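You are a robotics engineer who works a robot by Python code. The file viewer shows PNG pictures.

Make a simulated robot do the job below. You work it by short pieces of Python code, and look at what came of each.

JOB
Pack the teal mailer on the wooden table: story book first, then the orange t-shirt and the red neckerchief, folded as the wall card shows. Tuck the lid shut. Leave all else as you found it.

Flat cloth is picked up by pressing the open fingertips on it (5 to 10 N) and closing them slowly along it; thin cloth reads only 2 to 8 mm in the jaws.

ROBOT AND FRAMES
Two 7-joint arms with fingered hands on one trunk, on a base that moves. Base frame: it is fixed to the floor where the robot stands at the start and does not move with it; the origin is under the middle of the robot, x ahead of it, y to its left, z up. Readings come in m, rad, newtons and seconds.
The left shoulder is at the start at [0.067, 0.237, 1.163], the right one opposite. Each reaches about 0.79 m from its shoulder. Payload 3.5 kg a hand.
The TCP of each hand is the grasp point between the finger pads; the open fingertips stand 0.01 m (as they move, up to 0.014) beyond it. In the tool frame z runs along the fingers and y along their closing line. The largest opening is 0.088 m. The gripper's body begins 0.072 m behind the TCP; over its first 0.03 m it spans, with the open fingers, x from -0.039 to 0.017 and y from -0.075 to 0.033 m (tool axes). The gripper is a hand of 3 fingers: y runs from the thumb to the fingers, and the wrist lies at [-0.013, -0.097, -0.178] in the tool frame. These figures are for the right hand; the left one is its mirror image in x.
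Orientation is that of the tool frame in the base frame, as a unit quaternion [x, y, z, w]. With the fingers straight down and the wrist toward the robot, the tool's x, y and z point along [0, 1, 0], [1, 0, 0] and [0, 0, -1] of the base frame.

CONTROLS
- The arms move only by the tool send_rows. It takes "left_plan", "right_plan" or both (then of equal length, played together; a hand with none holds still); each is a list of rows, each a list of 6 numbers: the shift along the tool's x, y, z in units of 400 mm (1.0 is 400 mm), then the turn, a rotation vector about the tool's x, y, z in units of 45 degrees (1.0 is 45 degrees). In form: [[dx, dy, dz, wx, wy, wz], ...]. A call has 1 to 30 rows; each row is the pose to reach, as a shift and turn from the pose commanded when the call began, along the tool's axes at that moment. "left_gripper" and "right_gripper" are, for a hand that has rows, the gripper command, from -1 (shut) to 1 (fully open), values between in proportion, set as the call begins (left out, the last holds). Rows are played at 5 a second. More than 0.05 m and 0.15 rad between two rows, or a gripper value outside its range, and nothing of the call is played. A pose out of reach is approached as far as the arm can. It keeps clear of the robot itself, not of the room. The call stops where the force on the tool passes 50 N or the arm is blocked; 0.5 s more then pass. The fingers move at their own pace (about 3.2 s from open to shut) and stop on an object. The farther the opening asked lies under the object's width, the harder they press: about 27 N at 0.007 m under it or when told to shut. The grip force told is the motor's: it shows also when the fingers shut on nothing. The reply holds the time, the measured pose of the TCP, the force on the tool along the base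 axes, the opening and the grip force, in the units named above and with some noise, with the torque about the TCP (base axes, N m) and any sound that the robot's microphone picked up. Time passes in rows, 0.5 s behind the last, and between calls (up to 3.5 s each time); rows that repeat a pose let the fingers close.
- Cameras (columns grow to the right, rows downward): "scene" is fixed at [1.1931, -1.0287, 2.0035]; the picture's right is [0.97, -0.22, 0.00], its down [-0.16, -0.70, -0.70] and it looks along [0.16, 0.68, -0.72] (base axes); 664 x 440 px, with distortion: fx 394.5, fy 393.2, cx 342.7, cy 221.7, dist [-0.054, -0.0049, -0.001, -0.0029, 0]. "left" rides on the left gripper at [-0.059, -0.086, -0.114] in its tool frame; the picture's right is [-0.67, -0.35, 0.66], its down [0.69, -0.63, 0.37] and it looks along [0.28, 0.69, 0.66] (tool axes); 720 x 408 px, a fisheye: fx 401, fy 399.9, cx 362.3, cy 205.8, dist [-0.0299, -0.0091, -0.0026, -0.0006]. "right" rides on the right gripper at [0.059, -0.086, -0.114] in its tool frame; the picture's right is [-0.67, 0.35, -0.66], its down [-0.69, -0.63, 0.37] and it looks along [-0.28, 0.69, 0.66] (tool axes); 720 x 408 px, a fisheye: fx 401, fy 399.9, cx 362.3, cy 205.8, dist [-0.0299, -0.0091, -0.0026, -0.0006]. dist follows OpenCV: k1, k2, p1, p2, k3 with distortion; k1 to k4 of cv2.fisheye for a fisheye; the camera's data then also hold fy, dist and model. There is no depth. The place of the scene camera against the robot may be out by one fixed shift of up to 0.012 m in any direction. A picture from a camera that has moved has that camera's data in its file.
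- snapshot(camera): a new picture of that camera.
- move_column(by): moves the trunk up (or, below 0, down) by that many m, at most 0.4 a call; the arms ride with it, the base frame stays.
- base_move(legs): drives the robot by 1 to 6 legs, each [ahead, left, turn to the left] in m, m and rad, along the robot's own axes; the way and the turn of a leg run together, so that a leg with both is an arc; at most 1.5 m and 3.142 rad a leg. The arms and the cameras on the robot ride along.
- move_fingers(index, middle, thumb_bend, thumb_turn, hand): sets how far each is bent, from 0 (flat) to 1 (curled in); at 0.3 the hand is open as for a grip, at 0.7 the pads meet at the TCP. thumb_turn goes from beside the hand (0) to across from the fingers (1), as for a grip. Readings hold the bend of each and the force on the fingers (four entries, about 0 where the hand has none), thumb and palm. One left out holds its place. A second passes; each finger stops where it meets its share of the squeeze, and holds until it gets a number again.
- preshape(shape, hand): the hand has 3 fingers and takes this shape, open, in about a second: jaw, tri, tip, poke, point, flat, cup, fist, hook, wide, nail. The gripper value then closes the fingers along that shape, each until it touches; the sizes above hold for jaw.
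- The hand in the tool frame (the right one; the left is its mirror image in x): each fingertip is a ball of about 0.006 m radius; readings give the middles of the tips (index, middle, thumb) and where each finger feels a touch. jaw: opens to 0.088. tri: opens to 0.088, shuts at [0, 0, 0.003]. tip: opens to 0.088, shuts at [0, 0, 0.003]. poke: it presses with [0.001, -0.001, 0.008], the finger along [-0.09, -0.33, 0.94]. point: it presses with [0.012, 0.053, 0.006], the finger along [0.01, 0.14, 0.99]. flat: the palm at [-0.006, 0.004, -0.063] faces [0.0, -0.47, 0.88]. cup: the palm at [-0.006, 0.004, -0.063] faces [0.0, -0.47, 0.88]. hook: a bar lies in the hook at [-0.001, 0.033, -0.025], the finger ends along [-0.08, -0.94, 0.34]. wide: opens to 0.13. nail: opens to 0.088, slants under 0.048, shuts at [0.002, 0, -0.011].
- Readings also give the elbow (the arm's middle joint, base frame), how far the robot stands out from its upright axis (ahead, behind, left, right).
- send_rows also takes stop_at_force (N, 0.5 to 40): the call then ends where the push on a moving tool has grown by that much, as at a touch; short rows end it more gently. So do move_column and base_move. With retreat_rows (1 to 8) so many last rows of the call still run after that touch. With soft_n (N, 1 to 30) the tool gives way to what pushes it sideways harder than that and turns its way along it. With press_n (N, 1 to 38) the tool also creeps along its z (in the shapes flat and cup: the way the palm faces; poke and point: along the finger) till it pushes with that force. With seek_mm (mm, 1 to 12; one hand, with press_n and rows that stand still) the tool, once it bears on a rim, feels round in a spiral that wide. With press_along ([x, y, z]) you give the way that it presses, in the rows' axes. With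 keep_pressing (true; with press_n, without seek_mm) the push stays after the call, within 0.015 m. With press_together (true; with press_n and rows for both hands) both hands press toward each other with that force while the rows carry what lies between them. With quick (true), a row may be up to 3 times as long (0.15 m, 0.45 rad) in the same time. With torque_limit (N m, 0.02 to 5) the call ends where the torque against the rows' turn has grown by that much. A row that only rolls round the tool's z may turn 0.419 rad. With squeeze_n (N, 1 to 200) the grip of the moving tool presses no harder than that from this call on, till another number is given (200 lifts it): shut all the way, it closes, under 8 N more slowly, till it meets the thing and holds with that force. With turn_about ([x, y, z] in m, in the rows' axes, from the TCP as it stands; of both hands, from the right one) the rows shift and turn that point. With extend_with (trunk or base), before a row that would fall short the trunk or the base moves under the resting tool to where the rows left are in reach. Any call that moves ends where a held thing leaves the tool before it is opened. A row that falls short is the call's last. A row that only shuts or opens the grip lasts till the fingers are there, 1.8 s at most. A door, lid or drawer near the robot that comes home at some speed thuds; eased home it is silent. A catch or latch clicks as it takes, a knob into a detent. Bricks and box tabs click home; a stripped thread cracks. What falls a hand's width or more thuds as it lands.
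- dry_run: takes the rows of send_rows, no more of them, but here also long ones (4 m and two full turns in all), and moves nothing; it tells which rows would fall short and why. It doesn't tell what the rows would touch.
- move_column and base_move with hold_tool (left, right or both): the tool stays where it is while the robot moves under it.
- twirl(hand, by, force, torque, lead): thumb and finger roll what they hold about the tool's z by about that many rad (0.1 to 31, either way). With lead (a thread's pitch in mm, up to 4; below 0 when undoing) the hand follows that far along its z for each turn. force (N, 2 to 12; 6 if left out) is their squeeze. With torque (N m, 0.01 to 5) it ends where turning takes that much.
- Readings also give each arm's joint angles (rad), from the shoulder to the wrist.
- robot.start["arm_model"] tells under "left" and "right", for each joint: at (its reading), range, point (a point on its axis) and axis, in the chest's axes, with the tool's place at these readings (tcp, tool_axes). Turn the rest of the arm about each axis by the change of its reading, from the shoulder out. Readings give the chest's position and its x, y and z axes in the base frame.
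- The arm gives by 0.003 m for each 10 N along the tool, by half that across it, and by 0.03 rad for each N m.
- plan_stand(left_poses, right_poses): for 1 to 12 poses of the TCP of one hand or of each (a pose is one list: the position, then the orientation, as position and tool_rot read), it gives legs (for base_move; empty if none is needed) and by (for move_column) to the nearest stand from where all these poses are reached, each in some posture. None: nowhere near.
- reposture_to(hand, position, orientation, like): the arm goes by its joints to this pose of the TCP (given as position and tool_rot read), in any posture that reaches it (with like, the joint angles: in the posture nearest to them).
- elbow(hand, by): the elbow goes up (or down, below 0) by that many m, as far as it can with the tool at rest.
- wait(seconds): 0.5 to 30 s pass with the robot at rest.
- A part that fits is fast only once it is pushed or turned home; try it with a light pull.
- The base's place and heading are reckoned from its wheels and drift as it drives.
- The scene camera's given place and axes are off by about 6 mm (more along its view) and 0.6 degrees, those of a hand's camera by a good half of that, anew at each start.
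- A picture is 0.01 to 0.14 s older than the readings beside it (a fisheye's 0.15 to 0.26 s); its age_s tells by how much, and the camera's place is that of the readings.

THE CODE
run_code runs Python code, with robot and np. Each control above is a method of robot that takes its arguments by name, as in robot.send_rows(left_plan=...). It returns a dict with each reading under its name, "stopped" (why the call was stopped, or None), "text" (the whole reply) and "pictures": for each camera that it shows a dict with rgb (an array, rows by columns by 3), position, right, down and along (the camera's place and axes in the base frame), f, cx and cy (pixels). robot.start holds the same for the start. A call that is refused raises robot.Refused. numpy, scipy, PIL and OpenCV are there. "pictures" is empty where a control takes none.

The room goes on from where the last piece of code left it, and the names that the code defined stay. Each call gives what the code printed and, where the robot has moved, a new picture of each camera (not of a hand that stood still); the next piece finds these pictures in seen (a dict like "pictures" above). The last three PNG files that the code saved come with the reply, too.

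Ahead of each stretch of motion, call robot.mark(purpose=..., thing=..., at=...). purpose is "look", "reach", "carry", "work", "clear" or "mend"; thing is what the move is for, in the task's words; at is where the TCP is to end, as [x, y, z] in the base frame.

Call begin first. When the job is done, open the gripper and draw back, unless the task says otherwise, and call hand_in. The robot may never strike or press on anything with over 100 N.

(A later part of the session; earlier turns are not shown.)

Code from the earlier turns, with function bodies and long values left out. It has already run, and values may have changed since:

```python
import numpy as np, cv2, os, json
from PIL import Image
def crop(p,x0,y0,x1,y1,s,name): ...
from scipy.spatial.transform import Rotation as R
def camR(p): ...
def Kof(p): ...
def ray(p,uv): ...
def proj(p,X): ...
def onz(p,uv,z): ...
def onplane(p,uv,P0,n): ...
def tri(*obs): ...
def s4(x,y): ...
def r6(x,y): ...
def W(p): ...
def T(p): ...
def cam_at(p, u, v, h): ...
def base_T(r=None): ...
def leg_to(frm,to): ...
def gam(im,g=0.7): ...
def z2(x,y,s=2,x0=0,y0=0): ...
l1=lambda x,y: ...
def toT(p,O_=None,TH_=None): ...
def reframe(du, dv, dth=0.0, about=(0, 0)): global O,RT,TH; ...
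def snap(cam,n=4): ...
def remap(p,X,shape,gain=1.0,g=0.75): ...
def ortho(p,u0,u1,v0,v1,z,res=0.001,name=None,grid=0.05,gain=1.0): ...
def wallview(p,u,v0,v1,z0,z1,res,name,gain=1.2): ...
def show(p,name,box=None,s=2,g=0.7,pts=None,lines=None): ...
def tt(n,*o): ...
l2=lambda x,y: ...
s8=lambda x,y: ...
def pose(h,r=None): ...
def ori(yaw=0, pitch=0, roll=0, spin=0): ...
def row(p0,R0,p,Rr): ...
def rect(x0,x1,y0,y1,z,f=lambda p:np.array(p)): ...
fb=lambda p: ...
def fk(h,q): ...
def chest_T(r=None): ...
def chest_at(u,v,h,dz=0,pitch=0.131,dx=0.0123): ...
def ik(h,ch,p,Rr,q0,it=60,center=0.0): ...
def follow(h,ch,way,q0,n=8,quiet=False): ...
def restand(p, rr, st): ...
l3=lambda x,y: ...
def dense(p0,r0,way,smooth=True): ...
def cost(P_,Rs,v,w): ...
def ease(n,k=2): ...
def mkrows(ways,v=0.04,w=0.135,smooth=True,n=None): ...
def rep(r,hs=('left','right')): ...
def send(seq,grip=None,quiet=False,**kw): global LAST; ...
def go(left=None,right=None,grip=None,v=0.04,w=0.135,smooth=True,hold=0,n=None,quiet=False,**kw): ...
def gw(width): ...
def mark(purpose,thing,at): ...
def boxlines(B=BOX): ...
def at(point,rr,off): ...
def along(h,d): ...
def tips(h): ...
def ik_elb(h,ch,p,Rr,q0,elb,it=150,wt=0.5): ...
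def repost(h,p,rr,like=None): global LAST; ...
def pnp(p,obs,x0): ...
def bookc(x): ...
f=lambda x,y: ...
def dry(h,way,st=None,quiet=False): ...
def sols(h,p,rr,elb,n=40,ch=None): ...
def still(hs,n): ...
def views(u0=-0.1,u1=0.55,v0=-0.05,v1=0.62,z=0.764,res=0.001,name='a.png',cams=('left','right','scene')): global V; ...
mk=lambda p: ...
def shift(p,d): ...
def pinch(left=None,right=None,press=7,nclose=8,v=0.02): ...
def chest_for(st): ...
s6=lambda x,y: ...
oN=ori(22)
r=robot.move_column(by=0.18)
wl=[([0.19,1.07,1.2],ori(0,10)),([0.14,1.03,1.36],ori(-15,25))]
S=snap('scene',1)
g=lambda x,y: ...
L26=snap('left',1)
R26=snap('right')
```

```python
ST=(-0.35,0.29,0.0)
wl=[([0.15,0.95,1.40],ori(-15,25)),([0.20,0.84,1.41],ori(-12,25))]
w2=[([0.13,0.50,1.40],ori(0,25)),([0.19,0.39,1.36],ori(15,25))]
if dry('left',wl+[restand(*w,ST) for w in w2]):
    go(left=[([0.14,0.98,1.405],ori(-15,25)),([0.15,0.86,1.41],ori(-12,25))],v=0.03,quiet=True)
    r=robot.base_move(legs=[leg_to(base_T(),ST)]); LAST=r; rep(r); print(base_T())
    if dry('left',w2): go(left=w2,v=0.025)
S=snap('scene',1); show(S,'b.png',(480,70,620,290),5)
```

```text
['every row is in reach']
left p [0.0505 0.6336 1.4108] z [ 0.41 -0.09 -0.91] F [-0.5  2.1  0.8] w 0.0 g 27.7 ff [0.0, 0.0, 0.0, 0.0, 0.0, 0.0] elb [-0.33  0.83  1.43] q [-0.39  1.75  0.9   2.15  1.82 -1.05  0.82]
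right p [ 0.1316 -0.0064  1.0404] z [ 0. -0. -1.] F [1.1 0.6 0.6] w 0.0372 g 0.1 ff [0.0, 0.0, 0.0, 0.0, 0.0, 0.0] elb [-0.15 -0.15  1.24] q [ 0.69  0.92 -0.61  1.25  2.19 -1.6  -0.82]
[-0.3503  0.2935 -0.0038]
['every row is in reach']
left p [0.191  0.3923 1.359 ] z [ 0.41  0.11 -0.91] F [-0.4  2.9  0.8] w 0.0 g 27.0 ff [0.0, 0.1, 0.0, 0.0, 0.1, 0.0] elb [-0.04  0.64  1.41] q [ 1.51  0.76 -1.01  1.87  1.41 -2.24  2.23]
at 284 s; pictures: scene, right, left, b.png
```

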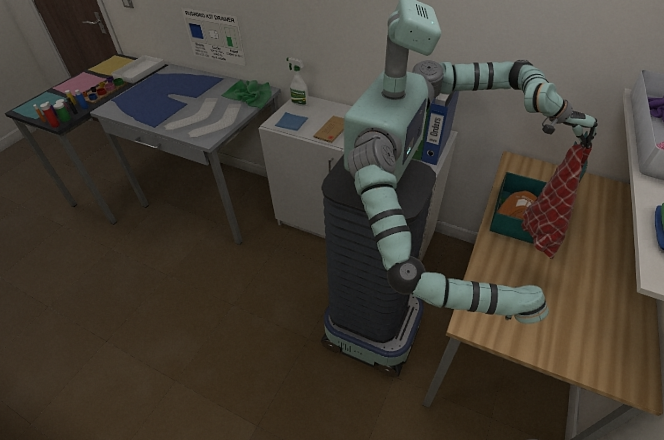

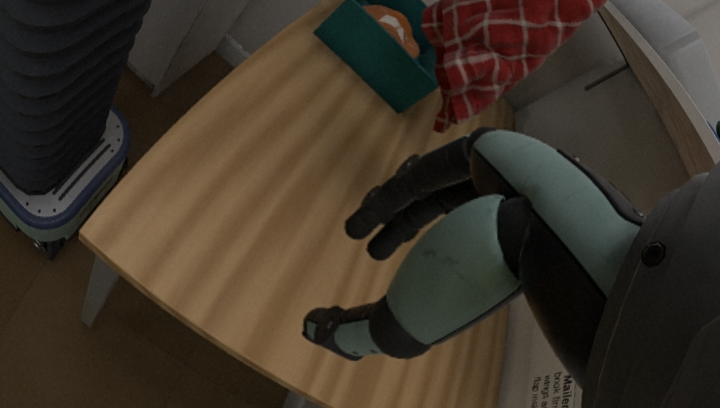

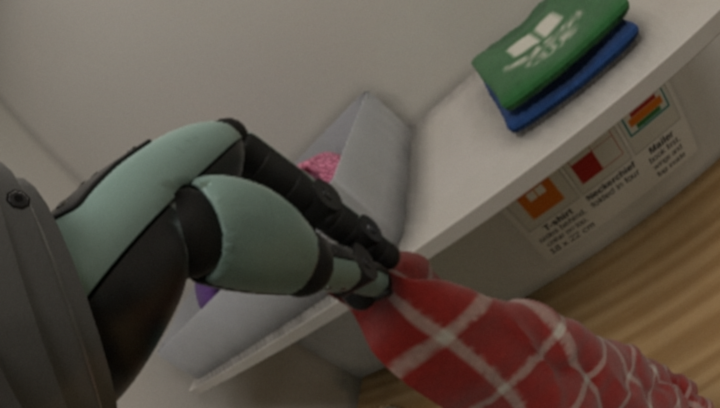

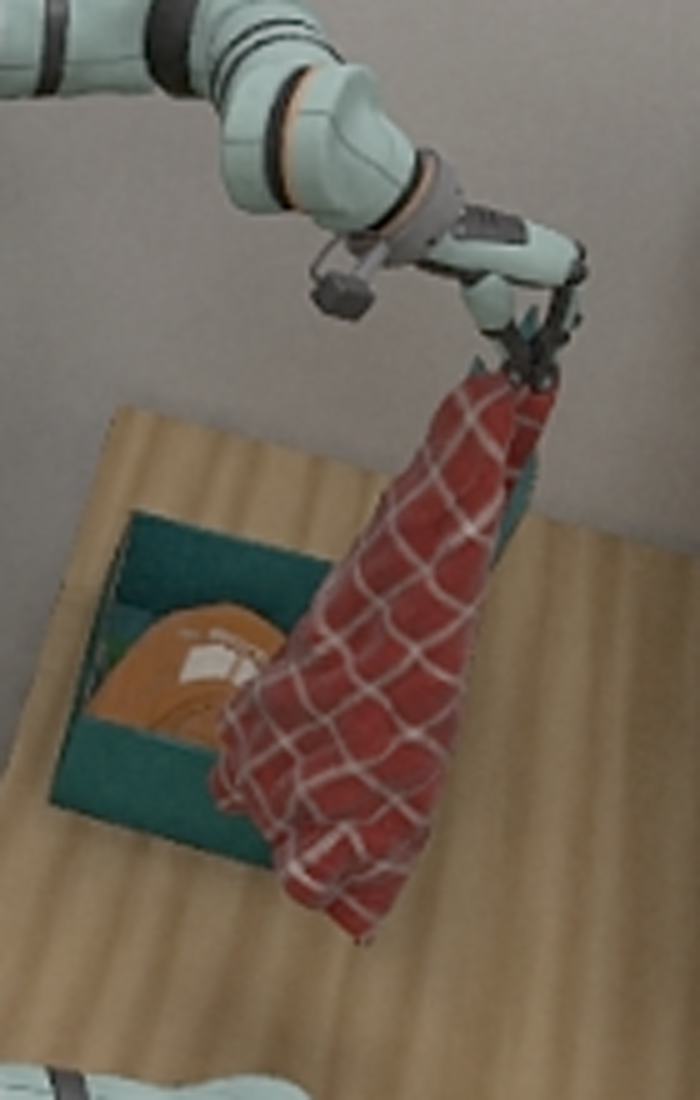

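```python
def side(phi,dip=0):
    z=np.array([np.cos(np.radians(phi))*np.cos(np.radians(dip)),np.sin(np.radians(phi))*np.cos(np.radians(dip)),-np.sin(np.radians(dip))])
    y=np.array([np.sin(np.radians(phi)),-np.cos(np.radians(phi)),0]); return R.from_matrix(np.array([np.cross(y,z),y,z]).T)
print(onplane(S,[z2(215,790,5,480,70),z2(362,942,5,480,70)],[0,0.39,0],[0,1,0]))
wl=[([0.23,0.385,1.36],ori(30,15))]
wr=[([0.08,0.23,1.03],side(72,10))]
if dry({'left':wl,'right':wr},None) and dry('right',wr+[([0.13,0.36,1.02],side(60,10))]):
    mark('reach','red neckerchief',[0.13,0.36,1.03])
    go(left=wl,right=wr,grip={'right':gw(0.05)},w=0.12)
```

```text
[[0.1396 0.39   0.9723]
 [0.282  0.39   0.8693]]
['every row is in reach']
['every row is in reach']
left p [0.2302 0.3852 1.3605] z [ 0.22  0.13 -0.97] F [-2.7  1.  -0.4] w 0.0 g 27.1 ff [0.1, 0.0, 0.1, 0.0, 0.0, 0.1] elb [-0.03  0.57  1.43] q [ 1.64  0.58 -1.05  1.42  1.61 -2.35  2.33]
right p [0.0799 0.2296 1.0296] z [ 0.3   0.94 -0.17] F [ 1.9 -1.3 -0.9] w 0.0486 g 0.1 ff [0.0, 0.1, 0.1, 0.0, 0.0, 0.1] elb [-0.26 -0.11  1.12] q [ 0.2   0.66 -0.86  1.78  1.99  0.3  -0.06]
at 291 s; pictures: scene, right, left
```

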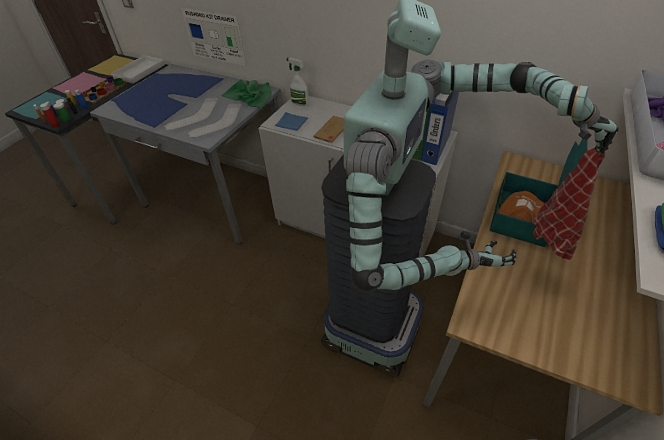

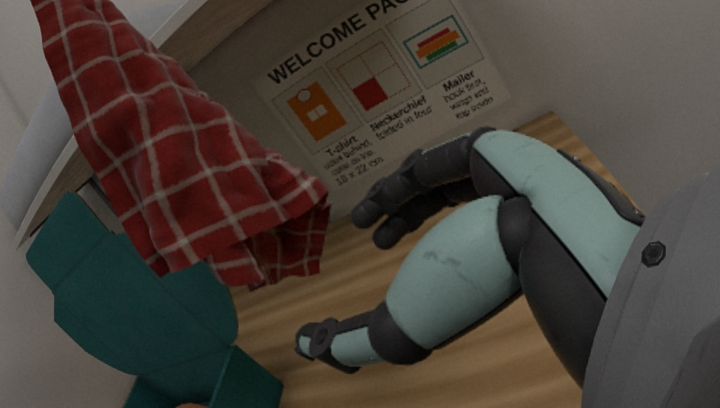

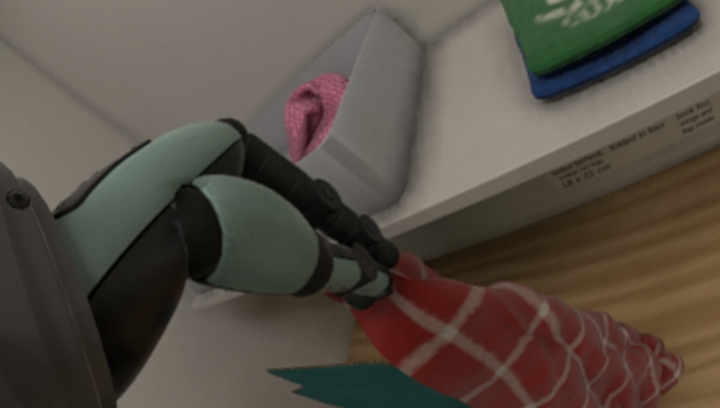

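```python
def virt(p,look,f=700,size=(700,800),name=None,gain=1.2):
    a=np.array(look,float)-p['position']; a/=np.linalg.norm(a); rt=np.cross(a,[0,0,1.]); rt/=np.linalg.norm(rt); dn=np.cross(a,rt)
    w,h=size; X,Y=np.meshgrid(np.arange(w)-w/2,np.arange(h)-h/2)
    D=a+X.reshape(-1,1)/f*rt+Y.reshape(-1,1)/f*dn
    im=remap(p,p['position']+D,(h,w),gain,1.0)
    q=dict(position=p['position'],right=rt,down=dn,along=a,f=f,fy=f,cx=w/2,cy=h/2,dist=np.zeros(5),model='radial',rgb=im)
    if name: Image.fromarray(gam(im,0.75)).save(name)
    return q
LAST=robot.wait(seconds=1.5)
Ra=snap('right',1); Sa=snap('scene',1); Rb_=snap('right',1); La=snap('left',1)
va=virt(Ra,[0.2,0.39,1.05]); vb=virt(Rb_,[0.2,0.39,1.05]); vs=virt(Sa,[0.2,0.39,1.05],f=2400)
Image.fromarray(gam(np.hstack([va['rgb'],vb['rgb'],vs['rgb']]),0.75)).save('a.png')
```

```text
at 293 s; pictures: scene
```

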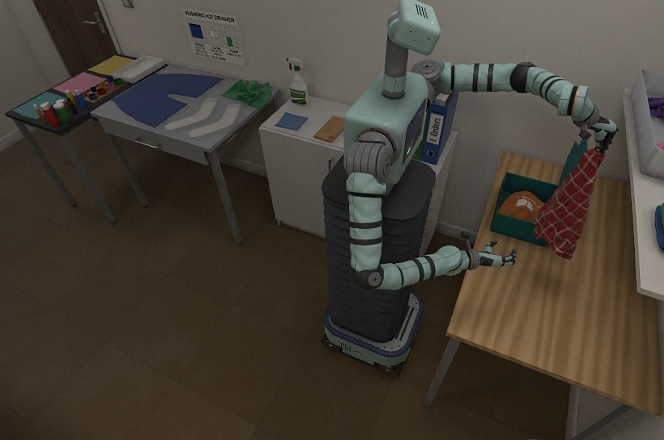

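View /workdir/runs/start0/a.png

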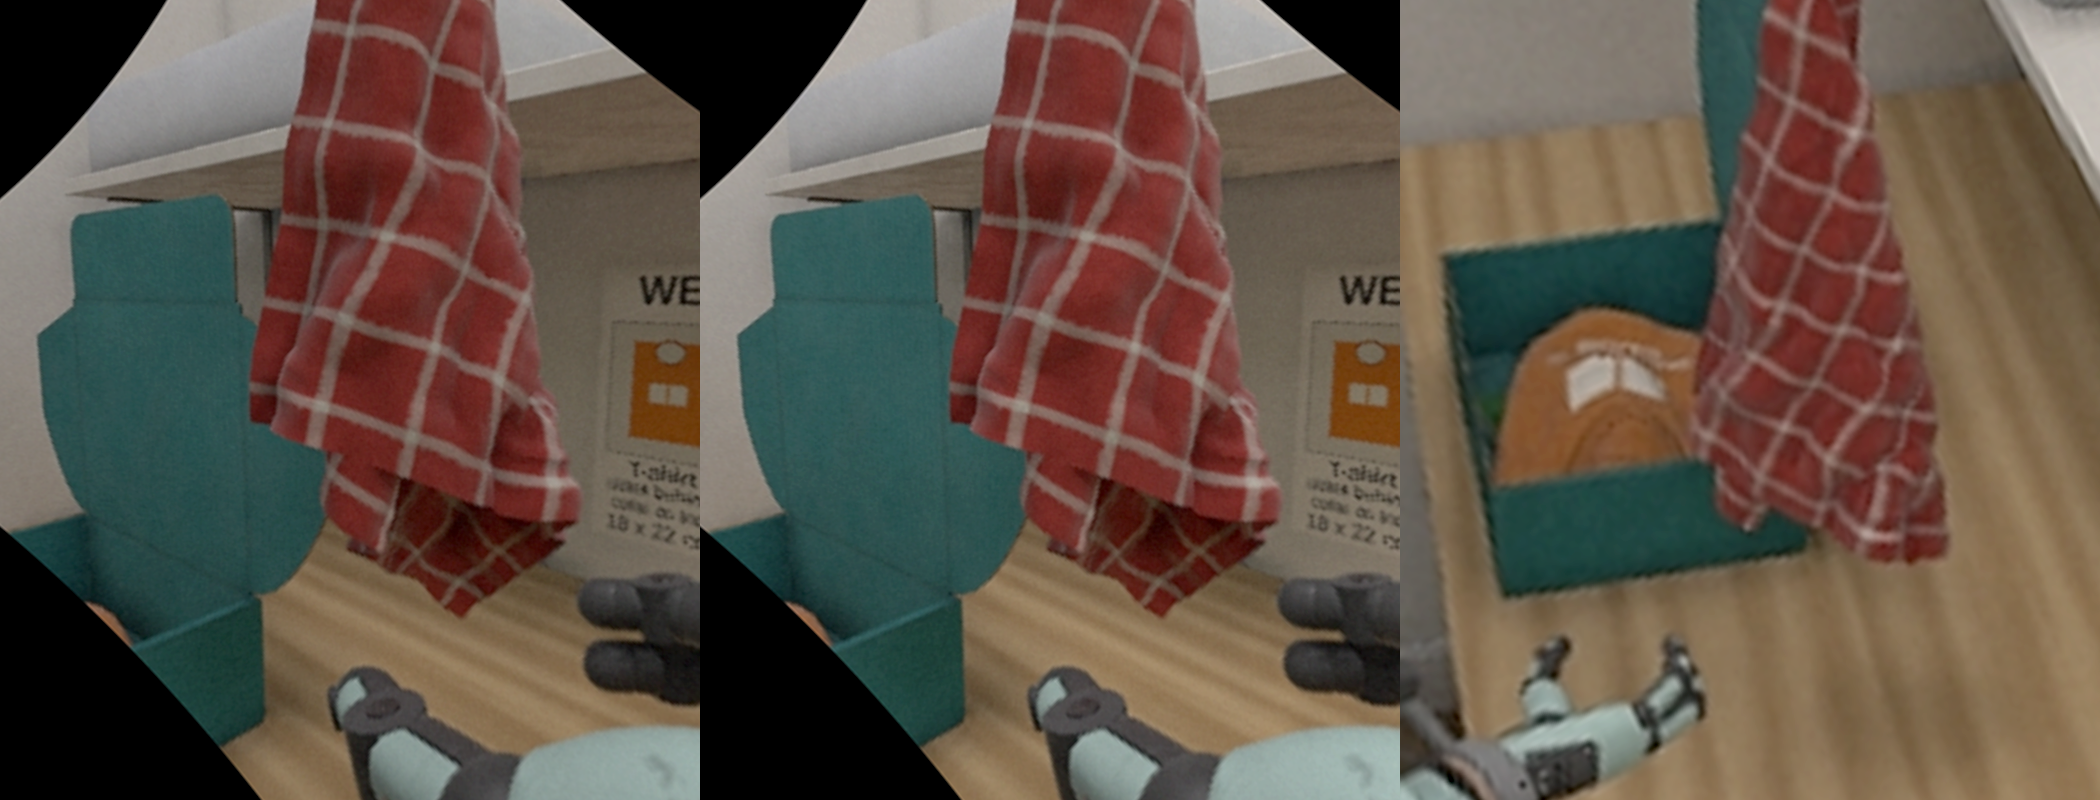

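```python
Ra=snap('right',5); Sa=snap('scene',8)
va=virt(Ra,[0.17,0.40,1.03],f=1200,size=(800,700)); vs=virt(Sa,[0.19,0.40,1.0],f=5000,size=(800,700))
Image.fromarray(gam(np.hstack([va['rgb'],vs['rgb']]),0.75)).save('a.png')
print(Ra['position'])
```

```text
[-0.0322  0.1585  1.1067]
at 293 s; pictures: a.png
```

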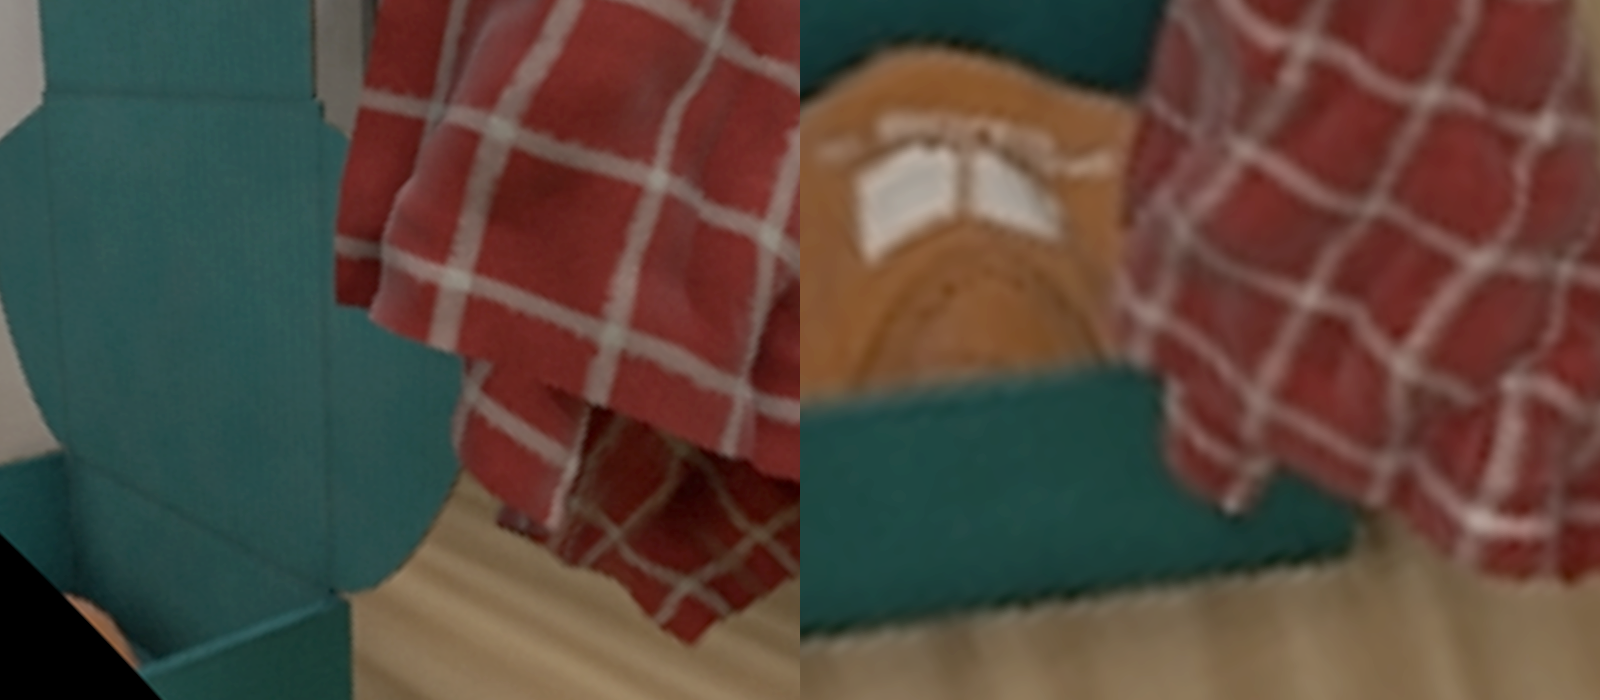

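```python
M={'P1':((458,282),(350,315)),'P2':((614,335),(460,403)),'P3':((745,393),(590,460)),'Q1':((500,130),(383,228)),'Q2':((658,182),(508,297)),'Q3':((768,243),(607,367)),'R2':((715,40),(565,212)),'inner':((552,525),(432,507))}
XX={k:tt(k,(va,a),(vs,b)) for k,(a,b) in M.items()}
print(np.linalg.norm(XX['P1']-XX['P2']),np.linalg.norm(XX['P1']-XX['Q1']))
# depth of the edge AB from the stripe pitch seen along it
d=ray(va,[(337,245),(362,100),(337,303)]); ang=np.arccos(d[0]@d[1]); print('ang',ang, np.arccos(ray(va,[(458,282)])[0]@ray(va,[(500,130)])[0]), np.linalg.norm(XX['P1']-va['position']))
for t in (0.32,0.34,0.36,0.38,0.40): X=va['position']+d[2]*t; print(t,X,proj(vs,X).round(),np.linalg.norm(X-pose('left')[0]))
```

```text
P1 [0.1649 0.3662 1.0509] [[15.5, 12.7], [-9.9, -12.9]]
P2 [0.1927 0.339  1.0369] [[19.1, 18.9], [-10.4, -19.1]]
P3 [0.231  0.3273 1.0178] [[15.9, 18.0], [-7.4, -19.0]]
Q1 [0.1736 0.361  1.0871] [[17.5, 13.2], [-11.6, -13.3]]
Q2 [0.207  0.3398 1.0736] [[17.5, 15.6], [-10.5, -16.3]]
Q3 [0.2337 0.3245 1.0568] [[19.6, 19.4], [-10.4, -20.9]]
R2 [0.2218 0.3356 1.1069] [[20.1, 16.9], [-12.7, -18.0]]
inner [0.1881 0.3534 0.9839] [[16.5, 19.5], [-8.1, -19.7]]
0.04133130309361022 0.03752379357604679
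ang 0.11991298066904896 0.12889134573320032 0.2916901784893632
0.32 [0.156  0.4094 1.0433] [[285. 236.]] 0.32665044935960724
0.34 [0.1678 0.4251 1.0393] [[314. 211.]] 0.3295835945871858
0.36 [0.1796 0.4408 1.0354] [[341. 185.]] 0.33369173734929003
0.38 [0.1913 0.4565 1.0314] [[369. 160.]] 0.33893215446363967
0.4 [0.2031 0.4722 1.0274] [[396. 136.]] 0.3452532911987105
at 293 s; pictures: none, as the robot has not moved
```

```python
vv=virt(Ra,[0.2,0.39,1.05])
print('box rear right bottom',onz(vv,[(263,720)],0.76),' scene',onz(Sa,[(545.5,246.5)],0.76))
tt('box rrb',(vv,(263,720)),(Sa,(545.5,246.5)))
p,rr=pose('right'); print('tips',tips('right')); 
for hd,pt in [(60,15),(75,15),(90,15),(75,-10),(90,-10),(110,-10),(90,35),(110,35)]:
    print(hd,pt,end=' '); dry('left',[([0.23,0.385,1.36],ori((30+hd)/2,(15+pt)/2)),([0.24,0.385,1.35],ori(hd,pt))])
show(Sa,'a.png',(460,220,540,290),10,pts=list(tips('right')))
```

```text
box rear right bottom [[0.2777 0.5654 0.76  ]]  scene [[0.2823 0.5554 0.76  ]]
box rrb [0.2854 0.5723 0.7493] [[2.5, 4.1], [0.2, -0.9]]
tips [[0.1102 0.2243 1.0338]
 [0.1095 0.2214 1.0197]
 [0.0499 0.242  1.0291]]
60 15 ['every row is in reach']
75 15 ['every row is in reach']
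90 15 ['left hand would fall short: row 2 (row 2: the arm is stretched; short by 0.007 m and 0.227 rad; no clear posture reaches the last pose from here; it does with the base 0.1 m ahead and 0.0 to the left; it does with the tool turned by [-0.314, -0.401, -0.14] rad about the base axes; with extend_with the robot looks for a place from which the rows are in reach)']
75 -10 ['every row is in reach']
90 -10 ['left hand would fall short: row 2 (row 2: the arm is stretched; short by 0.005 m and 0.157 rad; no clear posture reaches the last pose from here; it does with the base 0.1 m ahead and 0.0 to the left; it does with the tool turned by [-0.314, -0.401, 0.087] rad about the base axes; with extend_with the robot looks for a place from which the rows are in reach)']
110 -10 ['left hand would fall short: row 2 (row 2: the arm is stretched; short by 0.011 m and 0.524 rad; no clear posture reaches the last pose from here; it does with the base 0.1 m ahead and 0.0 to the left; it does with the tool turned by [-0.471, -0.227, 0.07] rad about the base axes; with extend_with the robot looks for a place from which the rows are in reach)']
90 35 ['left hand would fall short: row 2 (row 2: the arm is stretched; short by 0.007 m and 0.279 rad; no clear posture reaches the last pose from here; it does with the base 0.141 m ahead and -0.141 to the left; with extend_with the robot looks for a place from which the rows are in reach)']
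110 35 ['left hand would fall short: row 2 (row 2: the arm is stretched; short by 0.012 m and 0.611 rad; no clear posture reaches the last pose from here; it does with the base 0.212 m ahead and -0.212 to the left; with extend_with the robot looks for a place from which the rows are in reach)']
at 293 s; pictures: scene, a.png
```

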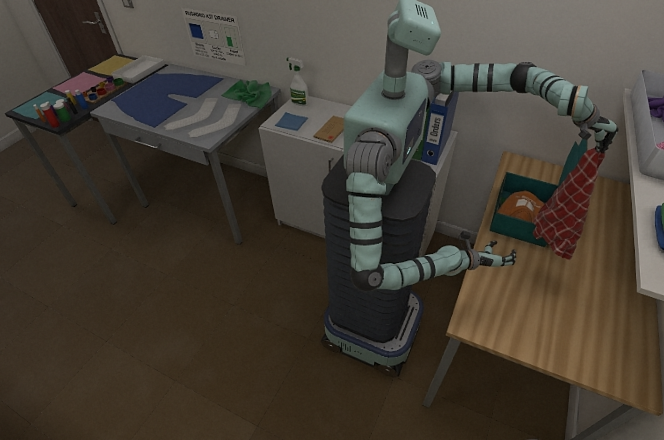

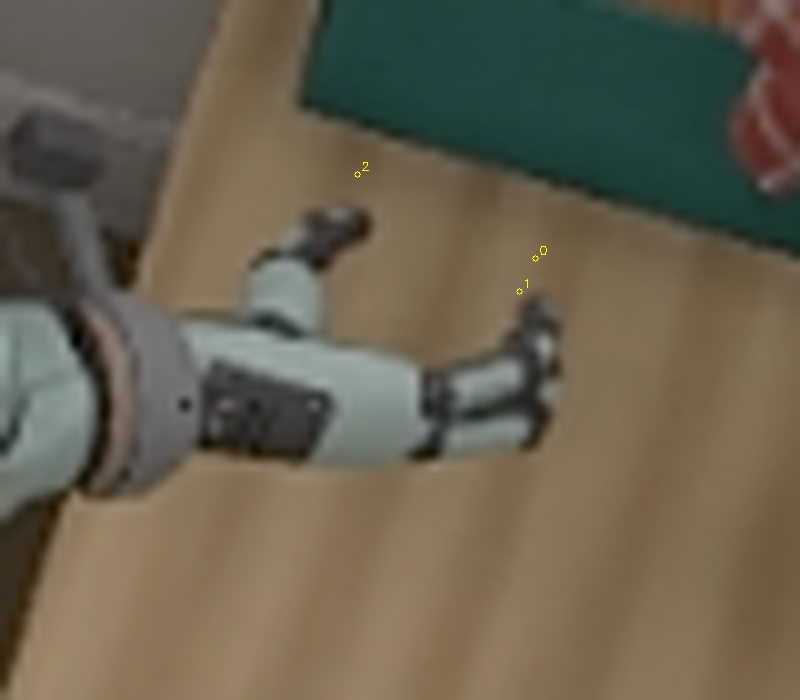

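```python
reframe(0.003,0.015,0.0); print(base_T(),pose('left')[0])
wl=[([0.235,0.35,1.35],ori(76,5))]
dry('left',wl)
Bq=np.array([0.17,0.315,1.045])
for ph,dp in [(20,10),(10,15),(0,20),(-10,30),(-20,40),(10,0),(0,0)]:
    rr=side(ph,dp); z=rr.apply([0,0,1]); print(ph,dp,end=' ')
    dry('right',[([0.085,0.26,1.05],side((72+ph)/2,(10+dp)/2)),(Bq-0.08*z,rr),(Bq,rr)])
```

```text
[-0.3532  0.2786 -0.0038] [0.2272 0.3704 1.3605]
['left hand would fall short: row 1 (row 1: the arm is stretched; short by 0.002 m and 0.052 rad; no clear posture reaches the last pose from here; it does with the base 0.1 m ahead and 0.0 to the left; it does with the tool turned by [-0.419, -0.314, -0.052] rad about the base axes; with extend_with the robot looks for a place from which the rows are in reach)']
20 10 ['every row is in reach']
10 15 ['every row is in reach']
0 20 ['every row is in reach']
-10 30 ["right hand would fall short: row 3 (row 3: the arm would meet the robot's body; short by 0.025 m and 0.0 rad; the last pose is in reach with the trunk moved by -0.1 m; with extend_with the robot looks for a place from which the rows are in reach)"]
-20 40 ["right hand would fall short: row 2, 3 (row 2: the arm would meet the robot's body; short by 0.006 m and 0.052 rad; the last pose is in reach with the trunk moved by -0.1 m; with extend_with the robot looks for a place from which the rows are in reach)"]
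10 0 ['every row is in reach']
0 0 ["right hand would fall short: row 3 (row 3: the arm would meet the robot's body; short by 0.069 m and 0.0 rad; the last pose is in reach with the trunk moved by -0.1 m; with extend_with the robot looks for a place from which the rows are in reach)"]
at 293 s; pictures: scene
```

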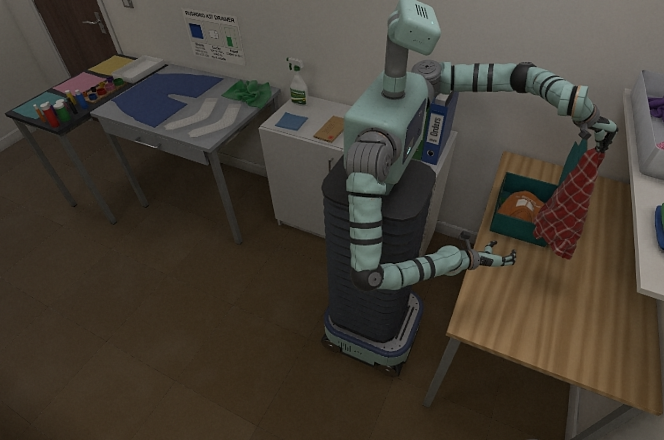

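```python
oS=side(6,18); zS=oS.apply([0,0,1]); Bq=np.array([0.152,0.318,1.047])
wl=[([0.22,0.358,1.36],ori(76,15))]; wr=[([0.06,0.26,1.06],side(40,14)),(Bq-0.09*zS,oS)]
if dry({'left':[([0.224,0.364,1.36],ori(53,15))]+wl,'right':wr},None):
    go(left=wl,right=wr,w=0.09)
    LAST=robot.wait(seconds=1.0)
    Rc=snap('right',4); Sc=snap('scene',6)
    vc=virt(Rc,Bq,f=800,size=(800,750)); vs=virt(Sc,Bq+[0.02,0,0],f=5000,size=(800,750))
    Image.fromarray(gam(np.hstack([vc['rgb'],vs['rgb']]),0.75)).save('a.png')
```

```text
['every row is in reach']
left p [0.2206 0.3582 1.3601] z [ 0.06  0.25 -0.97] F [ 1.8 -1.4  1.4] w 0.0 g 27.3 ff [0.0, 0.0, 0.0, 0.0, 0.0, 0.1] elb [-0.06  0.39  1.48] q [ 2.01  0.11 -1.79  0.47  2.45 -2.58  2.88]
right p [0.0667 0.3099 1.0747] z [ 0.95  0.1  -0.31] F [ 0.1 -1.2  0.9] w 0.0486 g 0.1 ff [0.1, 0.0, 0.0, 0.0, 0.1, 0.1] elb [-0.17  0.11  1.12] q [ 0.6  -0.08 -1.23  1.45  1.2   2.68 -1.31]
at 300 s; pictures: scene, right, left, a.png
```

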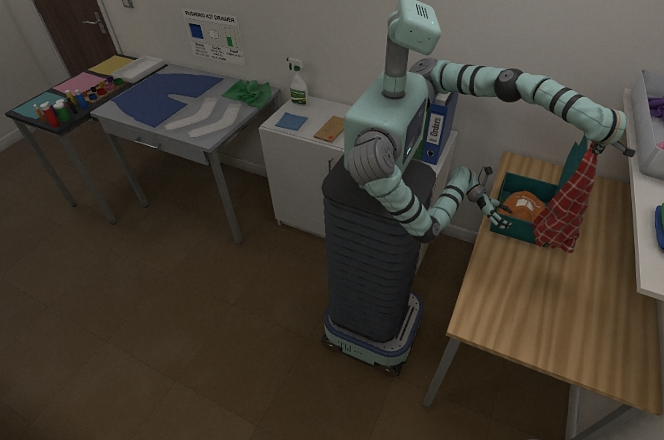

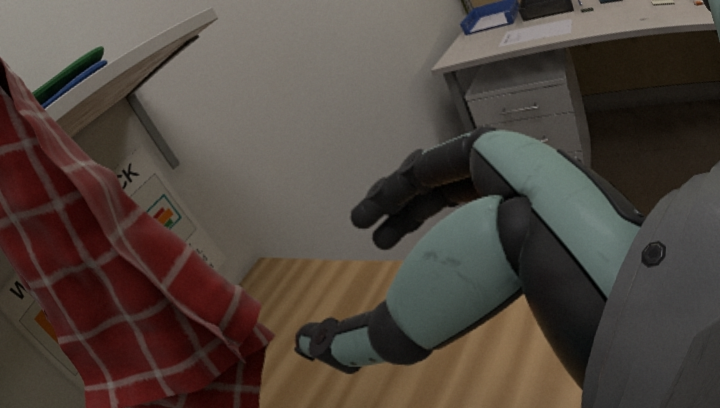

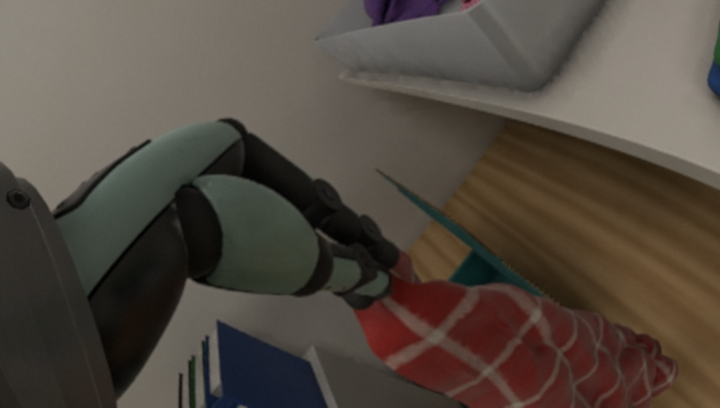

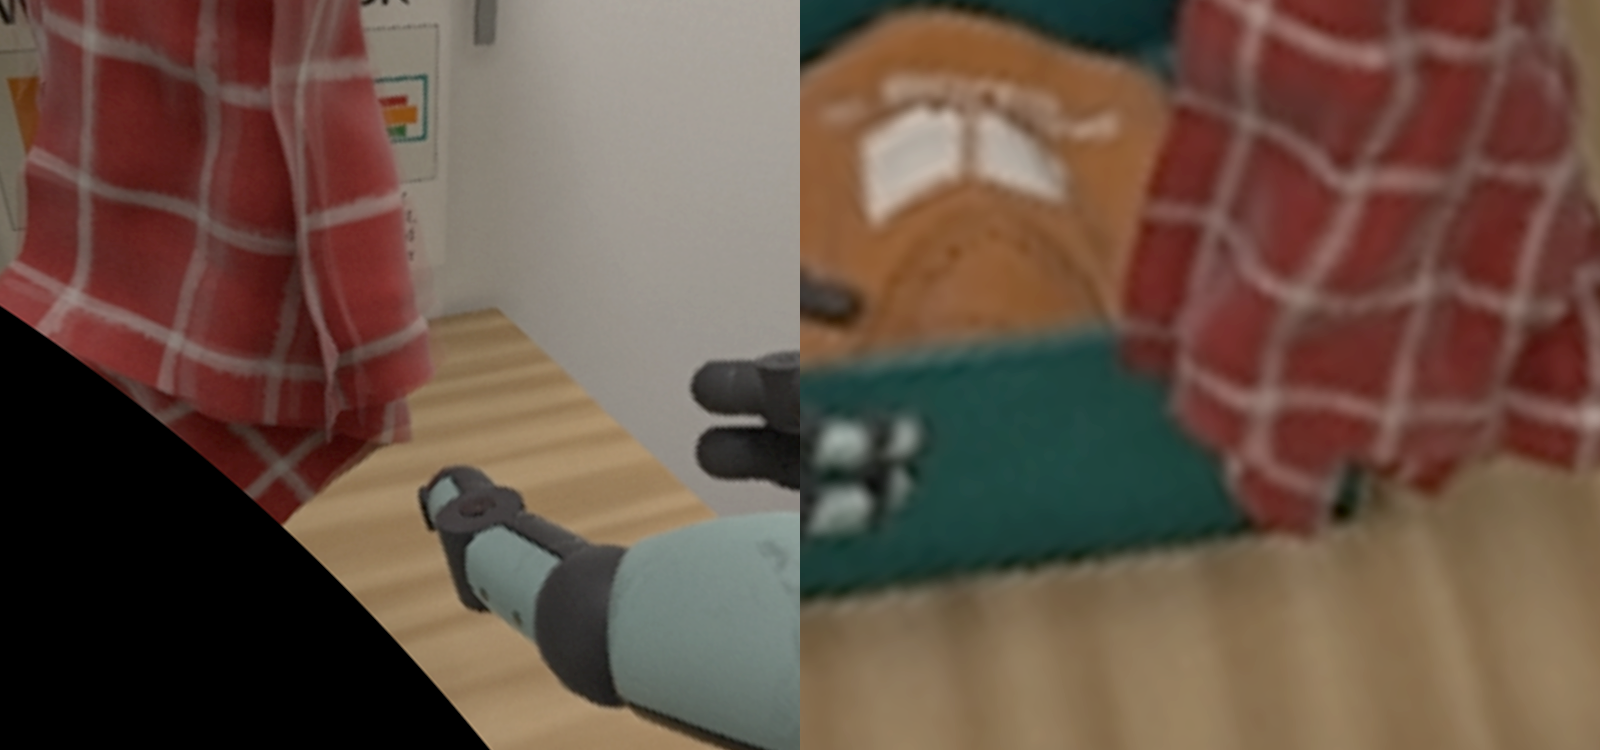

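```python
Rc=snap('right',3); Sc=snap('scene',8)
vc=virt(Rc,Bq+[0,0.015,0.02],f=1100,size=(800,750)); vs=virt(Sc,Bq+[-0.03,0,0.0],f=5000,size=(800,750))
a=gam(np.hstack([vc['rgb'],vs['rgb']]),0.75)
for q in proj(vs,tips('right')): cv2.circle(a,(int(q[0])+800,int(q[1])),18,(255,255,0),1)
for q in proj(vc,tips('right')): cv2.circle(a,(int(q[0]),int(q[1])),40,(255,255,0),1)
Image.fromarray(a).save('a.png'); print(Rc['position'],tips('right'))
```

```text
[-0.0307  0.3851  1.1652] [[0.0745 0.2801 1.0783]
 [0.0697 0.2794 1.0647]
 [0.0657 0.3423 1.0739]]
at 300 s; pictures: a.png
```

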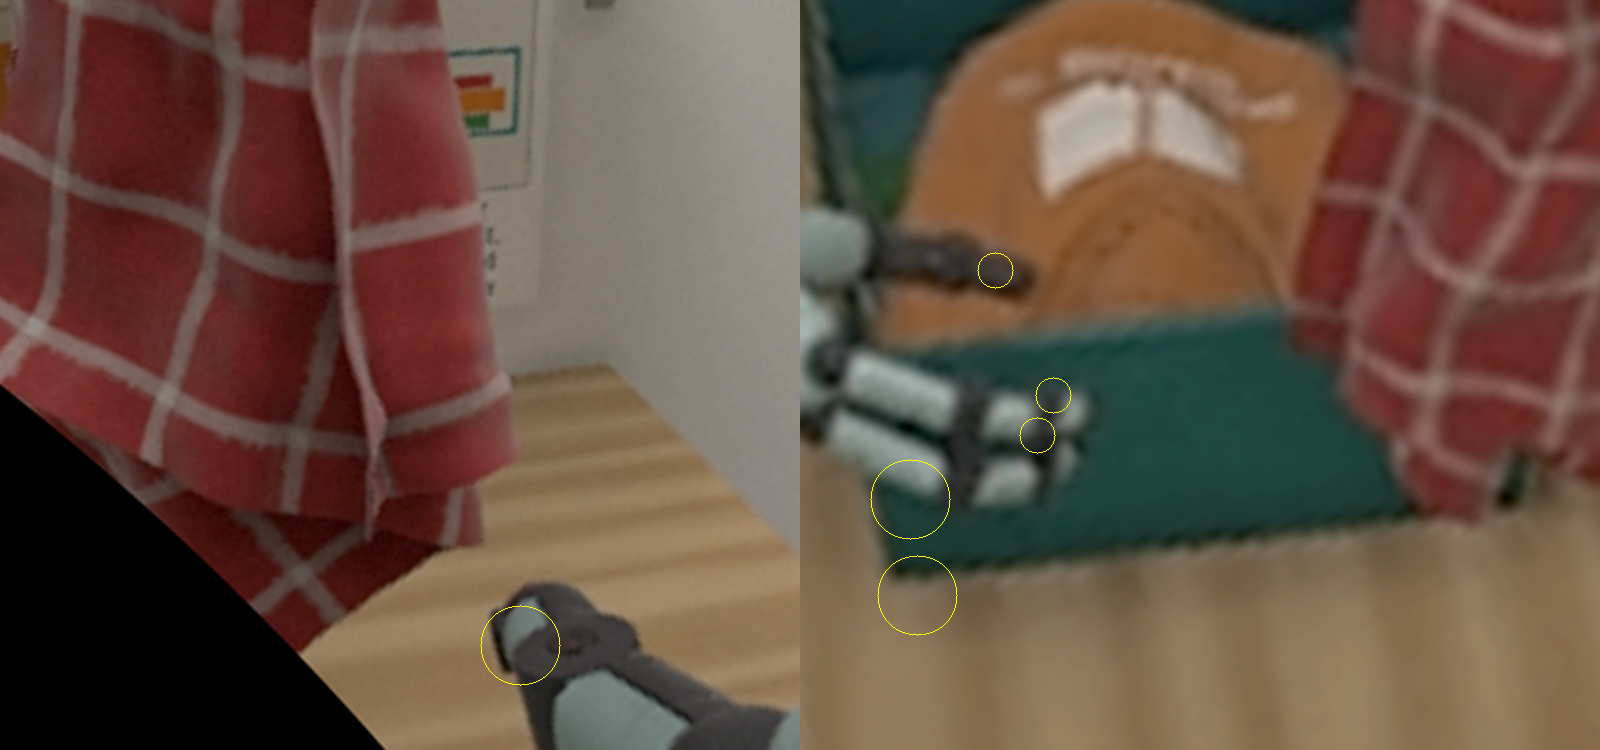

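```python
Bp=tt('B',(vc,(371,542)),(vs,(470,336)));E1=tt('e1',(vc,(380,415)),(vs,(472,291)));E2=tt('e2',(vc,(342,245)),(vs,(500,178)));E3=tt('e3',(vc,(312,40)),(vs,(538,66)))
tt('stripe0 x e2',(vc,(349,245)),(vs,(568,190)));tt('stripe0 x e3',(vc,(349,42)),(vs,(603,90)));tt('bulge',(vc,(510,382)),(vs,(530,338)))
```

```text
B [0.1456 0.3423 1.0358] [[-6.6, -8.7], [-3.9, 6.3]]
e1 [0.1469 0.3377 1.0606] [[3.6, 4.5], [1.7, -3.4]]
e2 [0.1549 0.3438 1.0947] [[-3.4, -4.2], [-1.1, 3.2]]
e3 [0.1658 0.3466 1.1304] [[-8.3, -10.7], [-1.4, 7.9]]
stripe0 x e2 [0.1736 0.3394 1.0891] [[-9.2, -11.5], [-3.3, 9.6]]
stripe0 x e3 [0.1827 0.3363 1.127 ] [[-9.3, -12.2], [-2.0, 9.9]]
bulge [0.1575 0.3093 1.0613] [[-6.9, -8.7], [-3.9, 6.9]]
at 300 s; pictures: none, as the robot has not moved
```

```python
Gq=np.array([0.157,0.338,1.057])
for ph in (0,4,8,12):
    oS=side(ph,20); zS=oS.apply([0,0,1])
    if dry('right',[(Gq-0.045*zS,oS),(Gq,oS)]): break
print(ph)
go(right=[(Gq-0.045*zS,oS)],grip={'right':gw(0.028)},n=7)
Rd=snap('right',3); Sd=snap('scene',6)
vd=virt(Rd,Gq,f=900,size=(800,700)); vs2=virt(Sd,Gq+[-0.02,0,0.0],f=5000,size=(800,700))
a=gam(np.hstack([vd['rgb'],vs2['rgb']]),0.75)
for q in proj(vd,[Bp,E1,E2,E3,Gq]): cv2.circle(a,(int(q[0]),int(q[1])),6,(255,255,0),1)
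Image.fromarray(a).save('a.png')
```

```text
["right hand would fall short: row 2 (row 2: the arm would meet the robot's body; short by 0.008 m and 0.0 rad; the last pose is in reach with the trunk moved by -0.05 m; with extend_with the robot looks for a place from which the rows are in reach)"]
['every row is in reach']
4
right p [0.115  0.3348 1.072 ] z [ 0.94  0.06 -0.35] F [-1.3 -0.9  1.1] w 0.0267 g 0.0 ff [0.1, 0.1, 0.1, 0.0, 0.1, 0.0] elb [-0.11  0.14  1.19] q [ 0.99 -0.13 -1.42  1.16  1.73  2.75 -1.05]
at 302 s; pictures: scene, right, a.png
```

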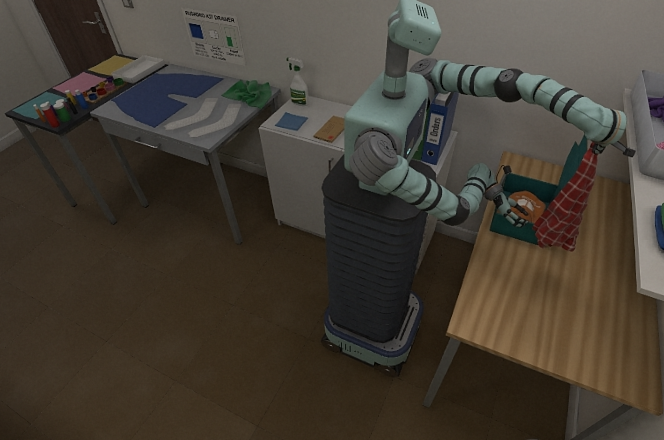

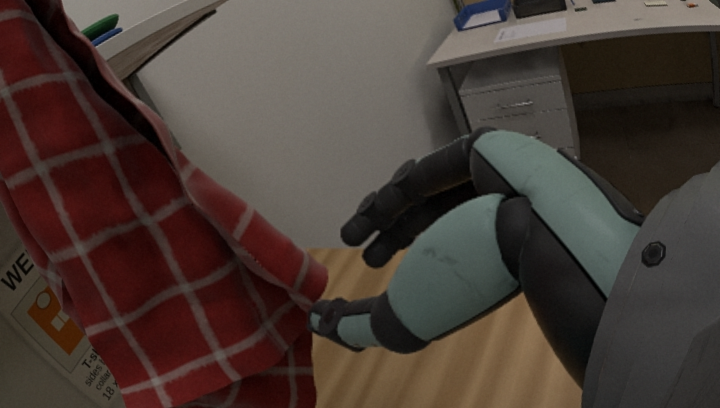

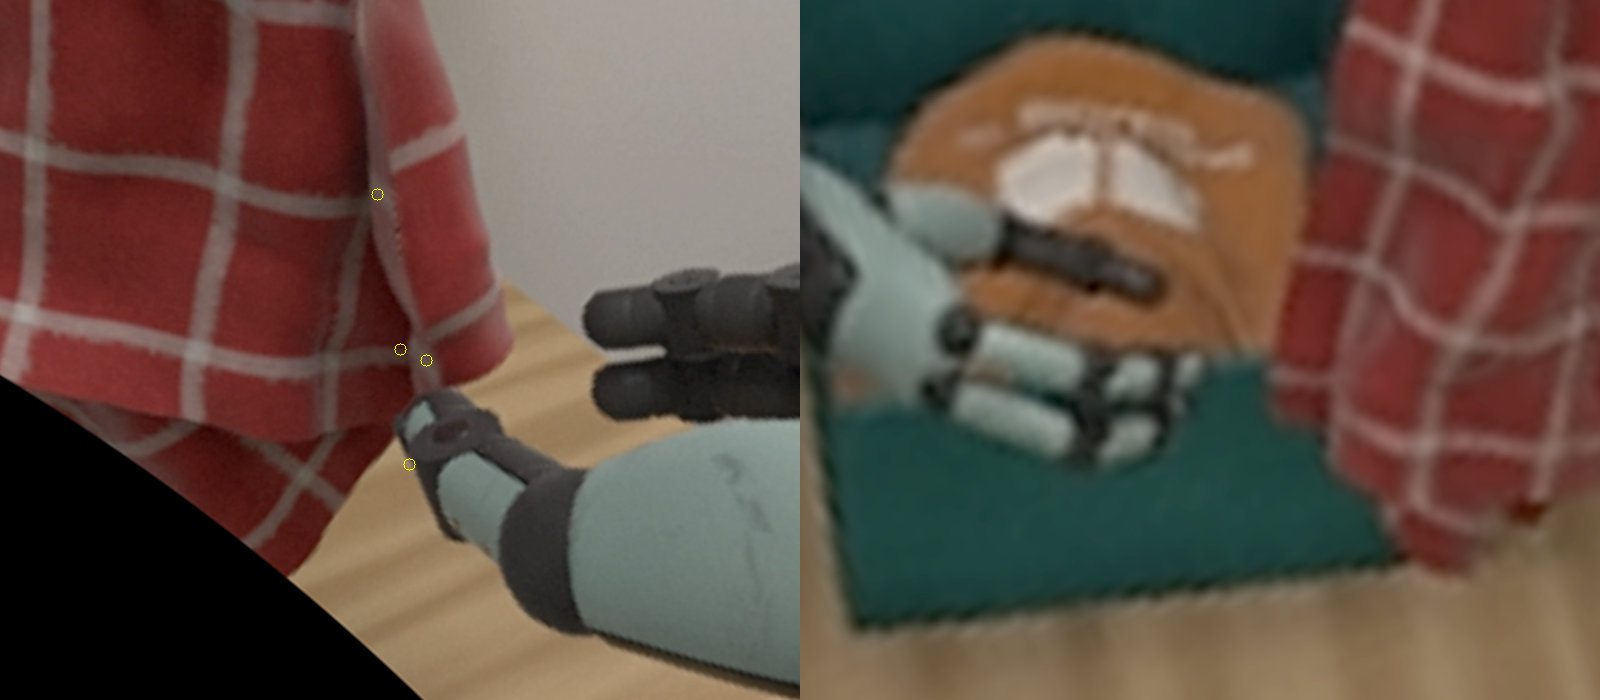

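```python
go(right=[(Gq,oS)],v=0.012,quiet=True)
Re=snap('right',1)
send(still(('right',),7),grip={'right':-1})
Rd=snap('right',2); Sd=snap('scene',6)
vd=virt(Rd,Gq,f=800,size=(600,600)); ve=virt(Re,Gq,f=800,size=(600,600)); vs2=virt(Sd,Gq+[-0.0,0,0.0],f=5000,size=(600,600))
Image.fromarray(gam(np.hstack([ve['rgb'],vd['rgb'],vs2['rgb']]),0.75)).save('a.png'); print(LAST['right_fingertips'])
```

```text
right p [0.1571 0.3373 1.0576] z [ 0.94  0.07 -0.34] F [-0.1  0.3  2. ] w 0.0 g 27.5 ff [0.0, 0.1, 0.0, 0.1, 0.0, 0.0] elb [-0.11  0.16  1.2 ] q [ 1.01 -0.19 -1.38  0.91  2.05  2.33 -0.71]
[[0.0066, 0.0025, 0.004], [-0.0093, -0.0046, 0.0025], [0.0016, -0.0017, 0.0032]]
at 311 s; pictures: scene, right, a.png
```

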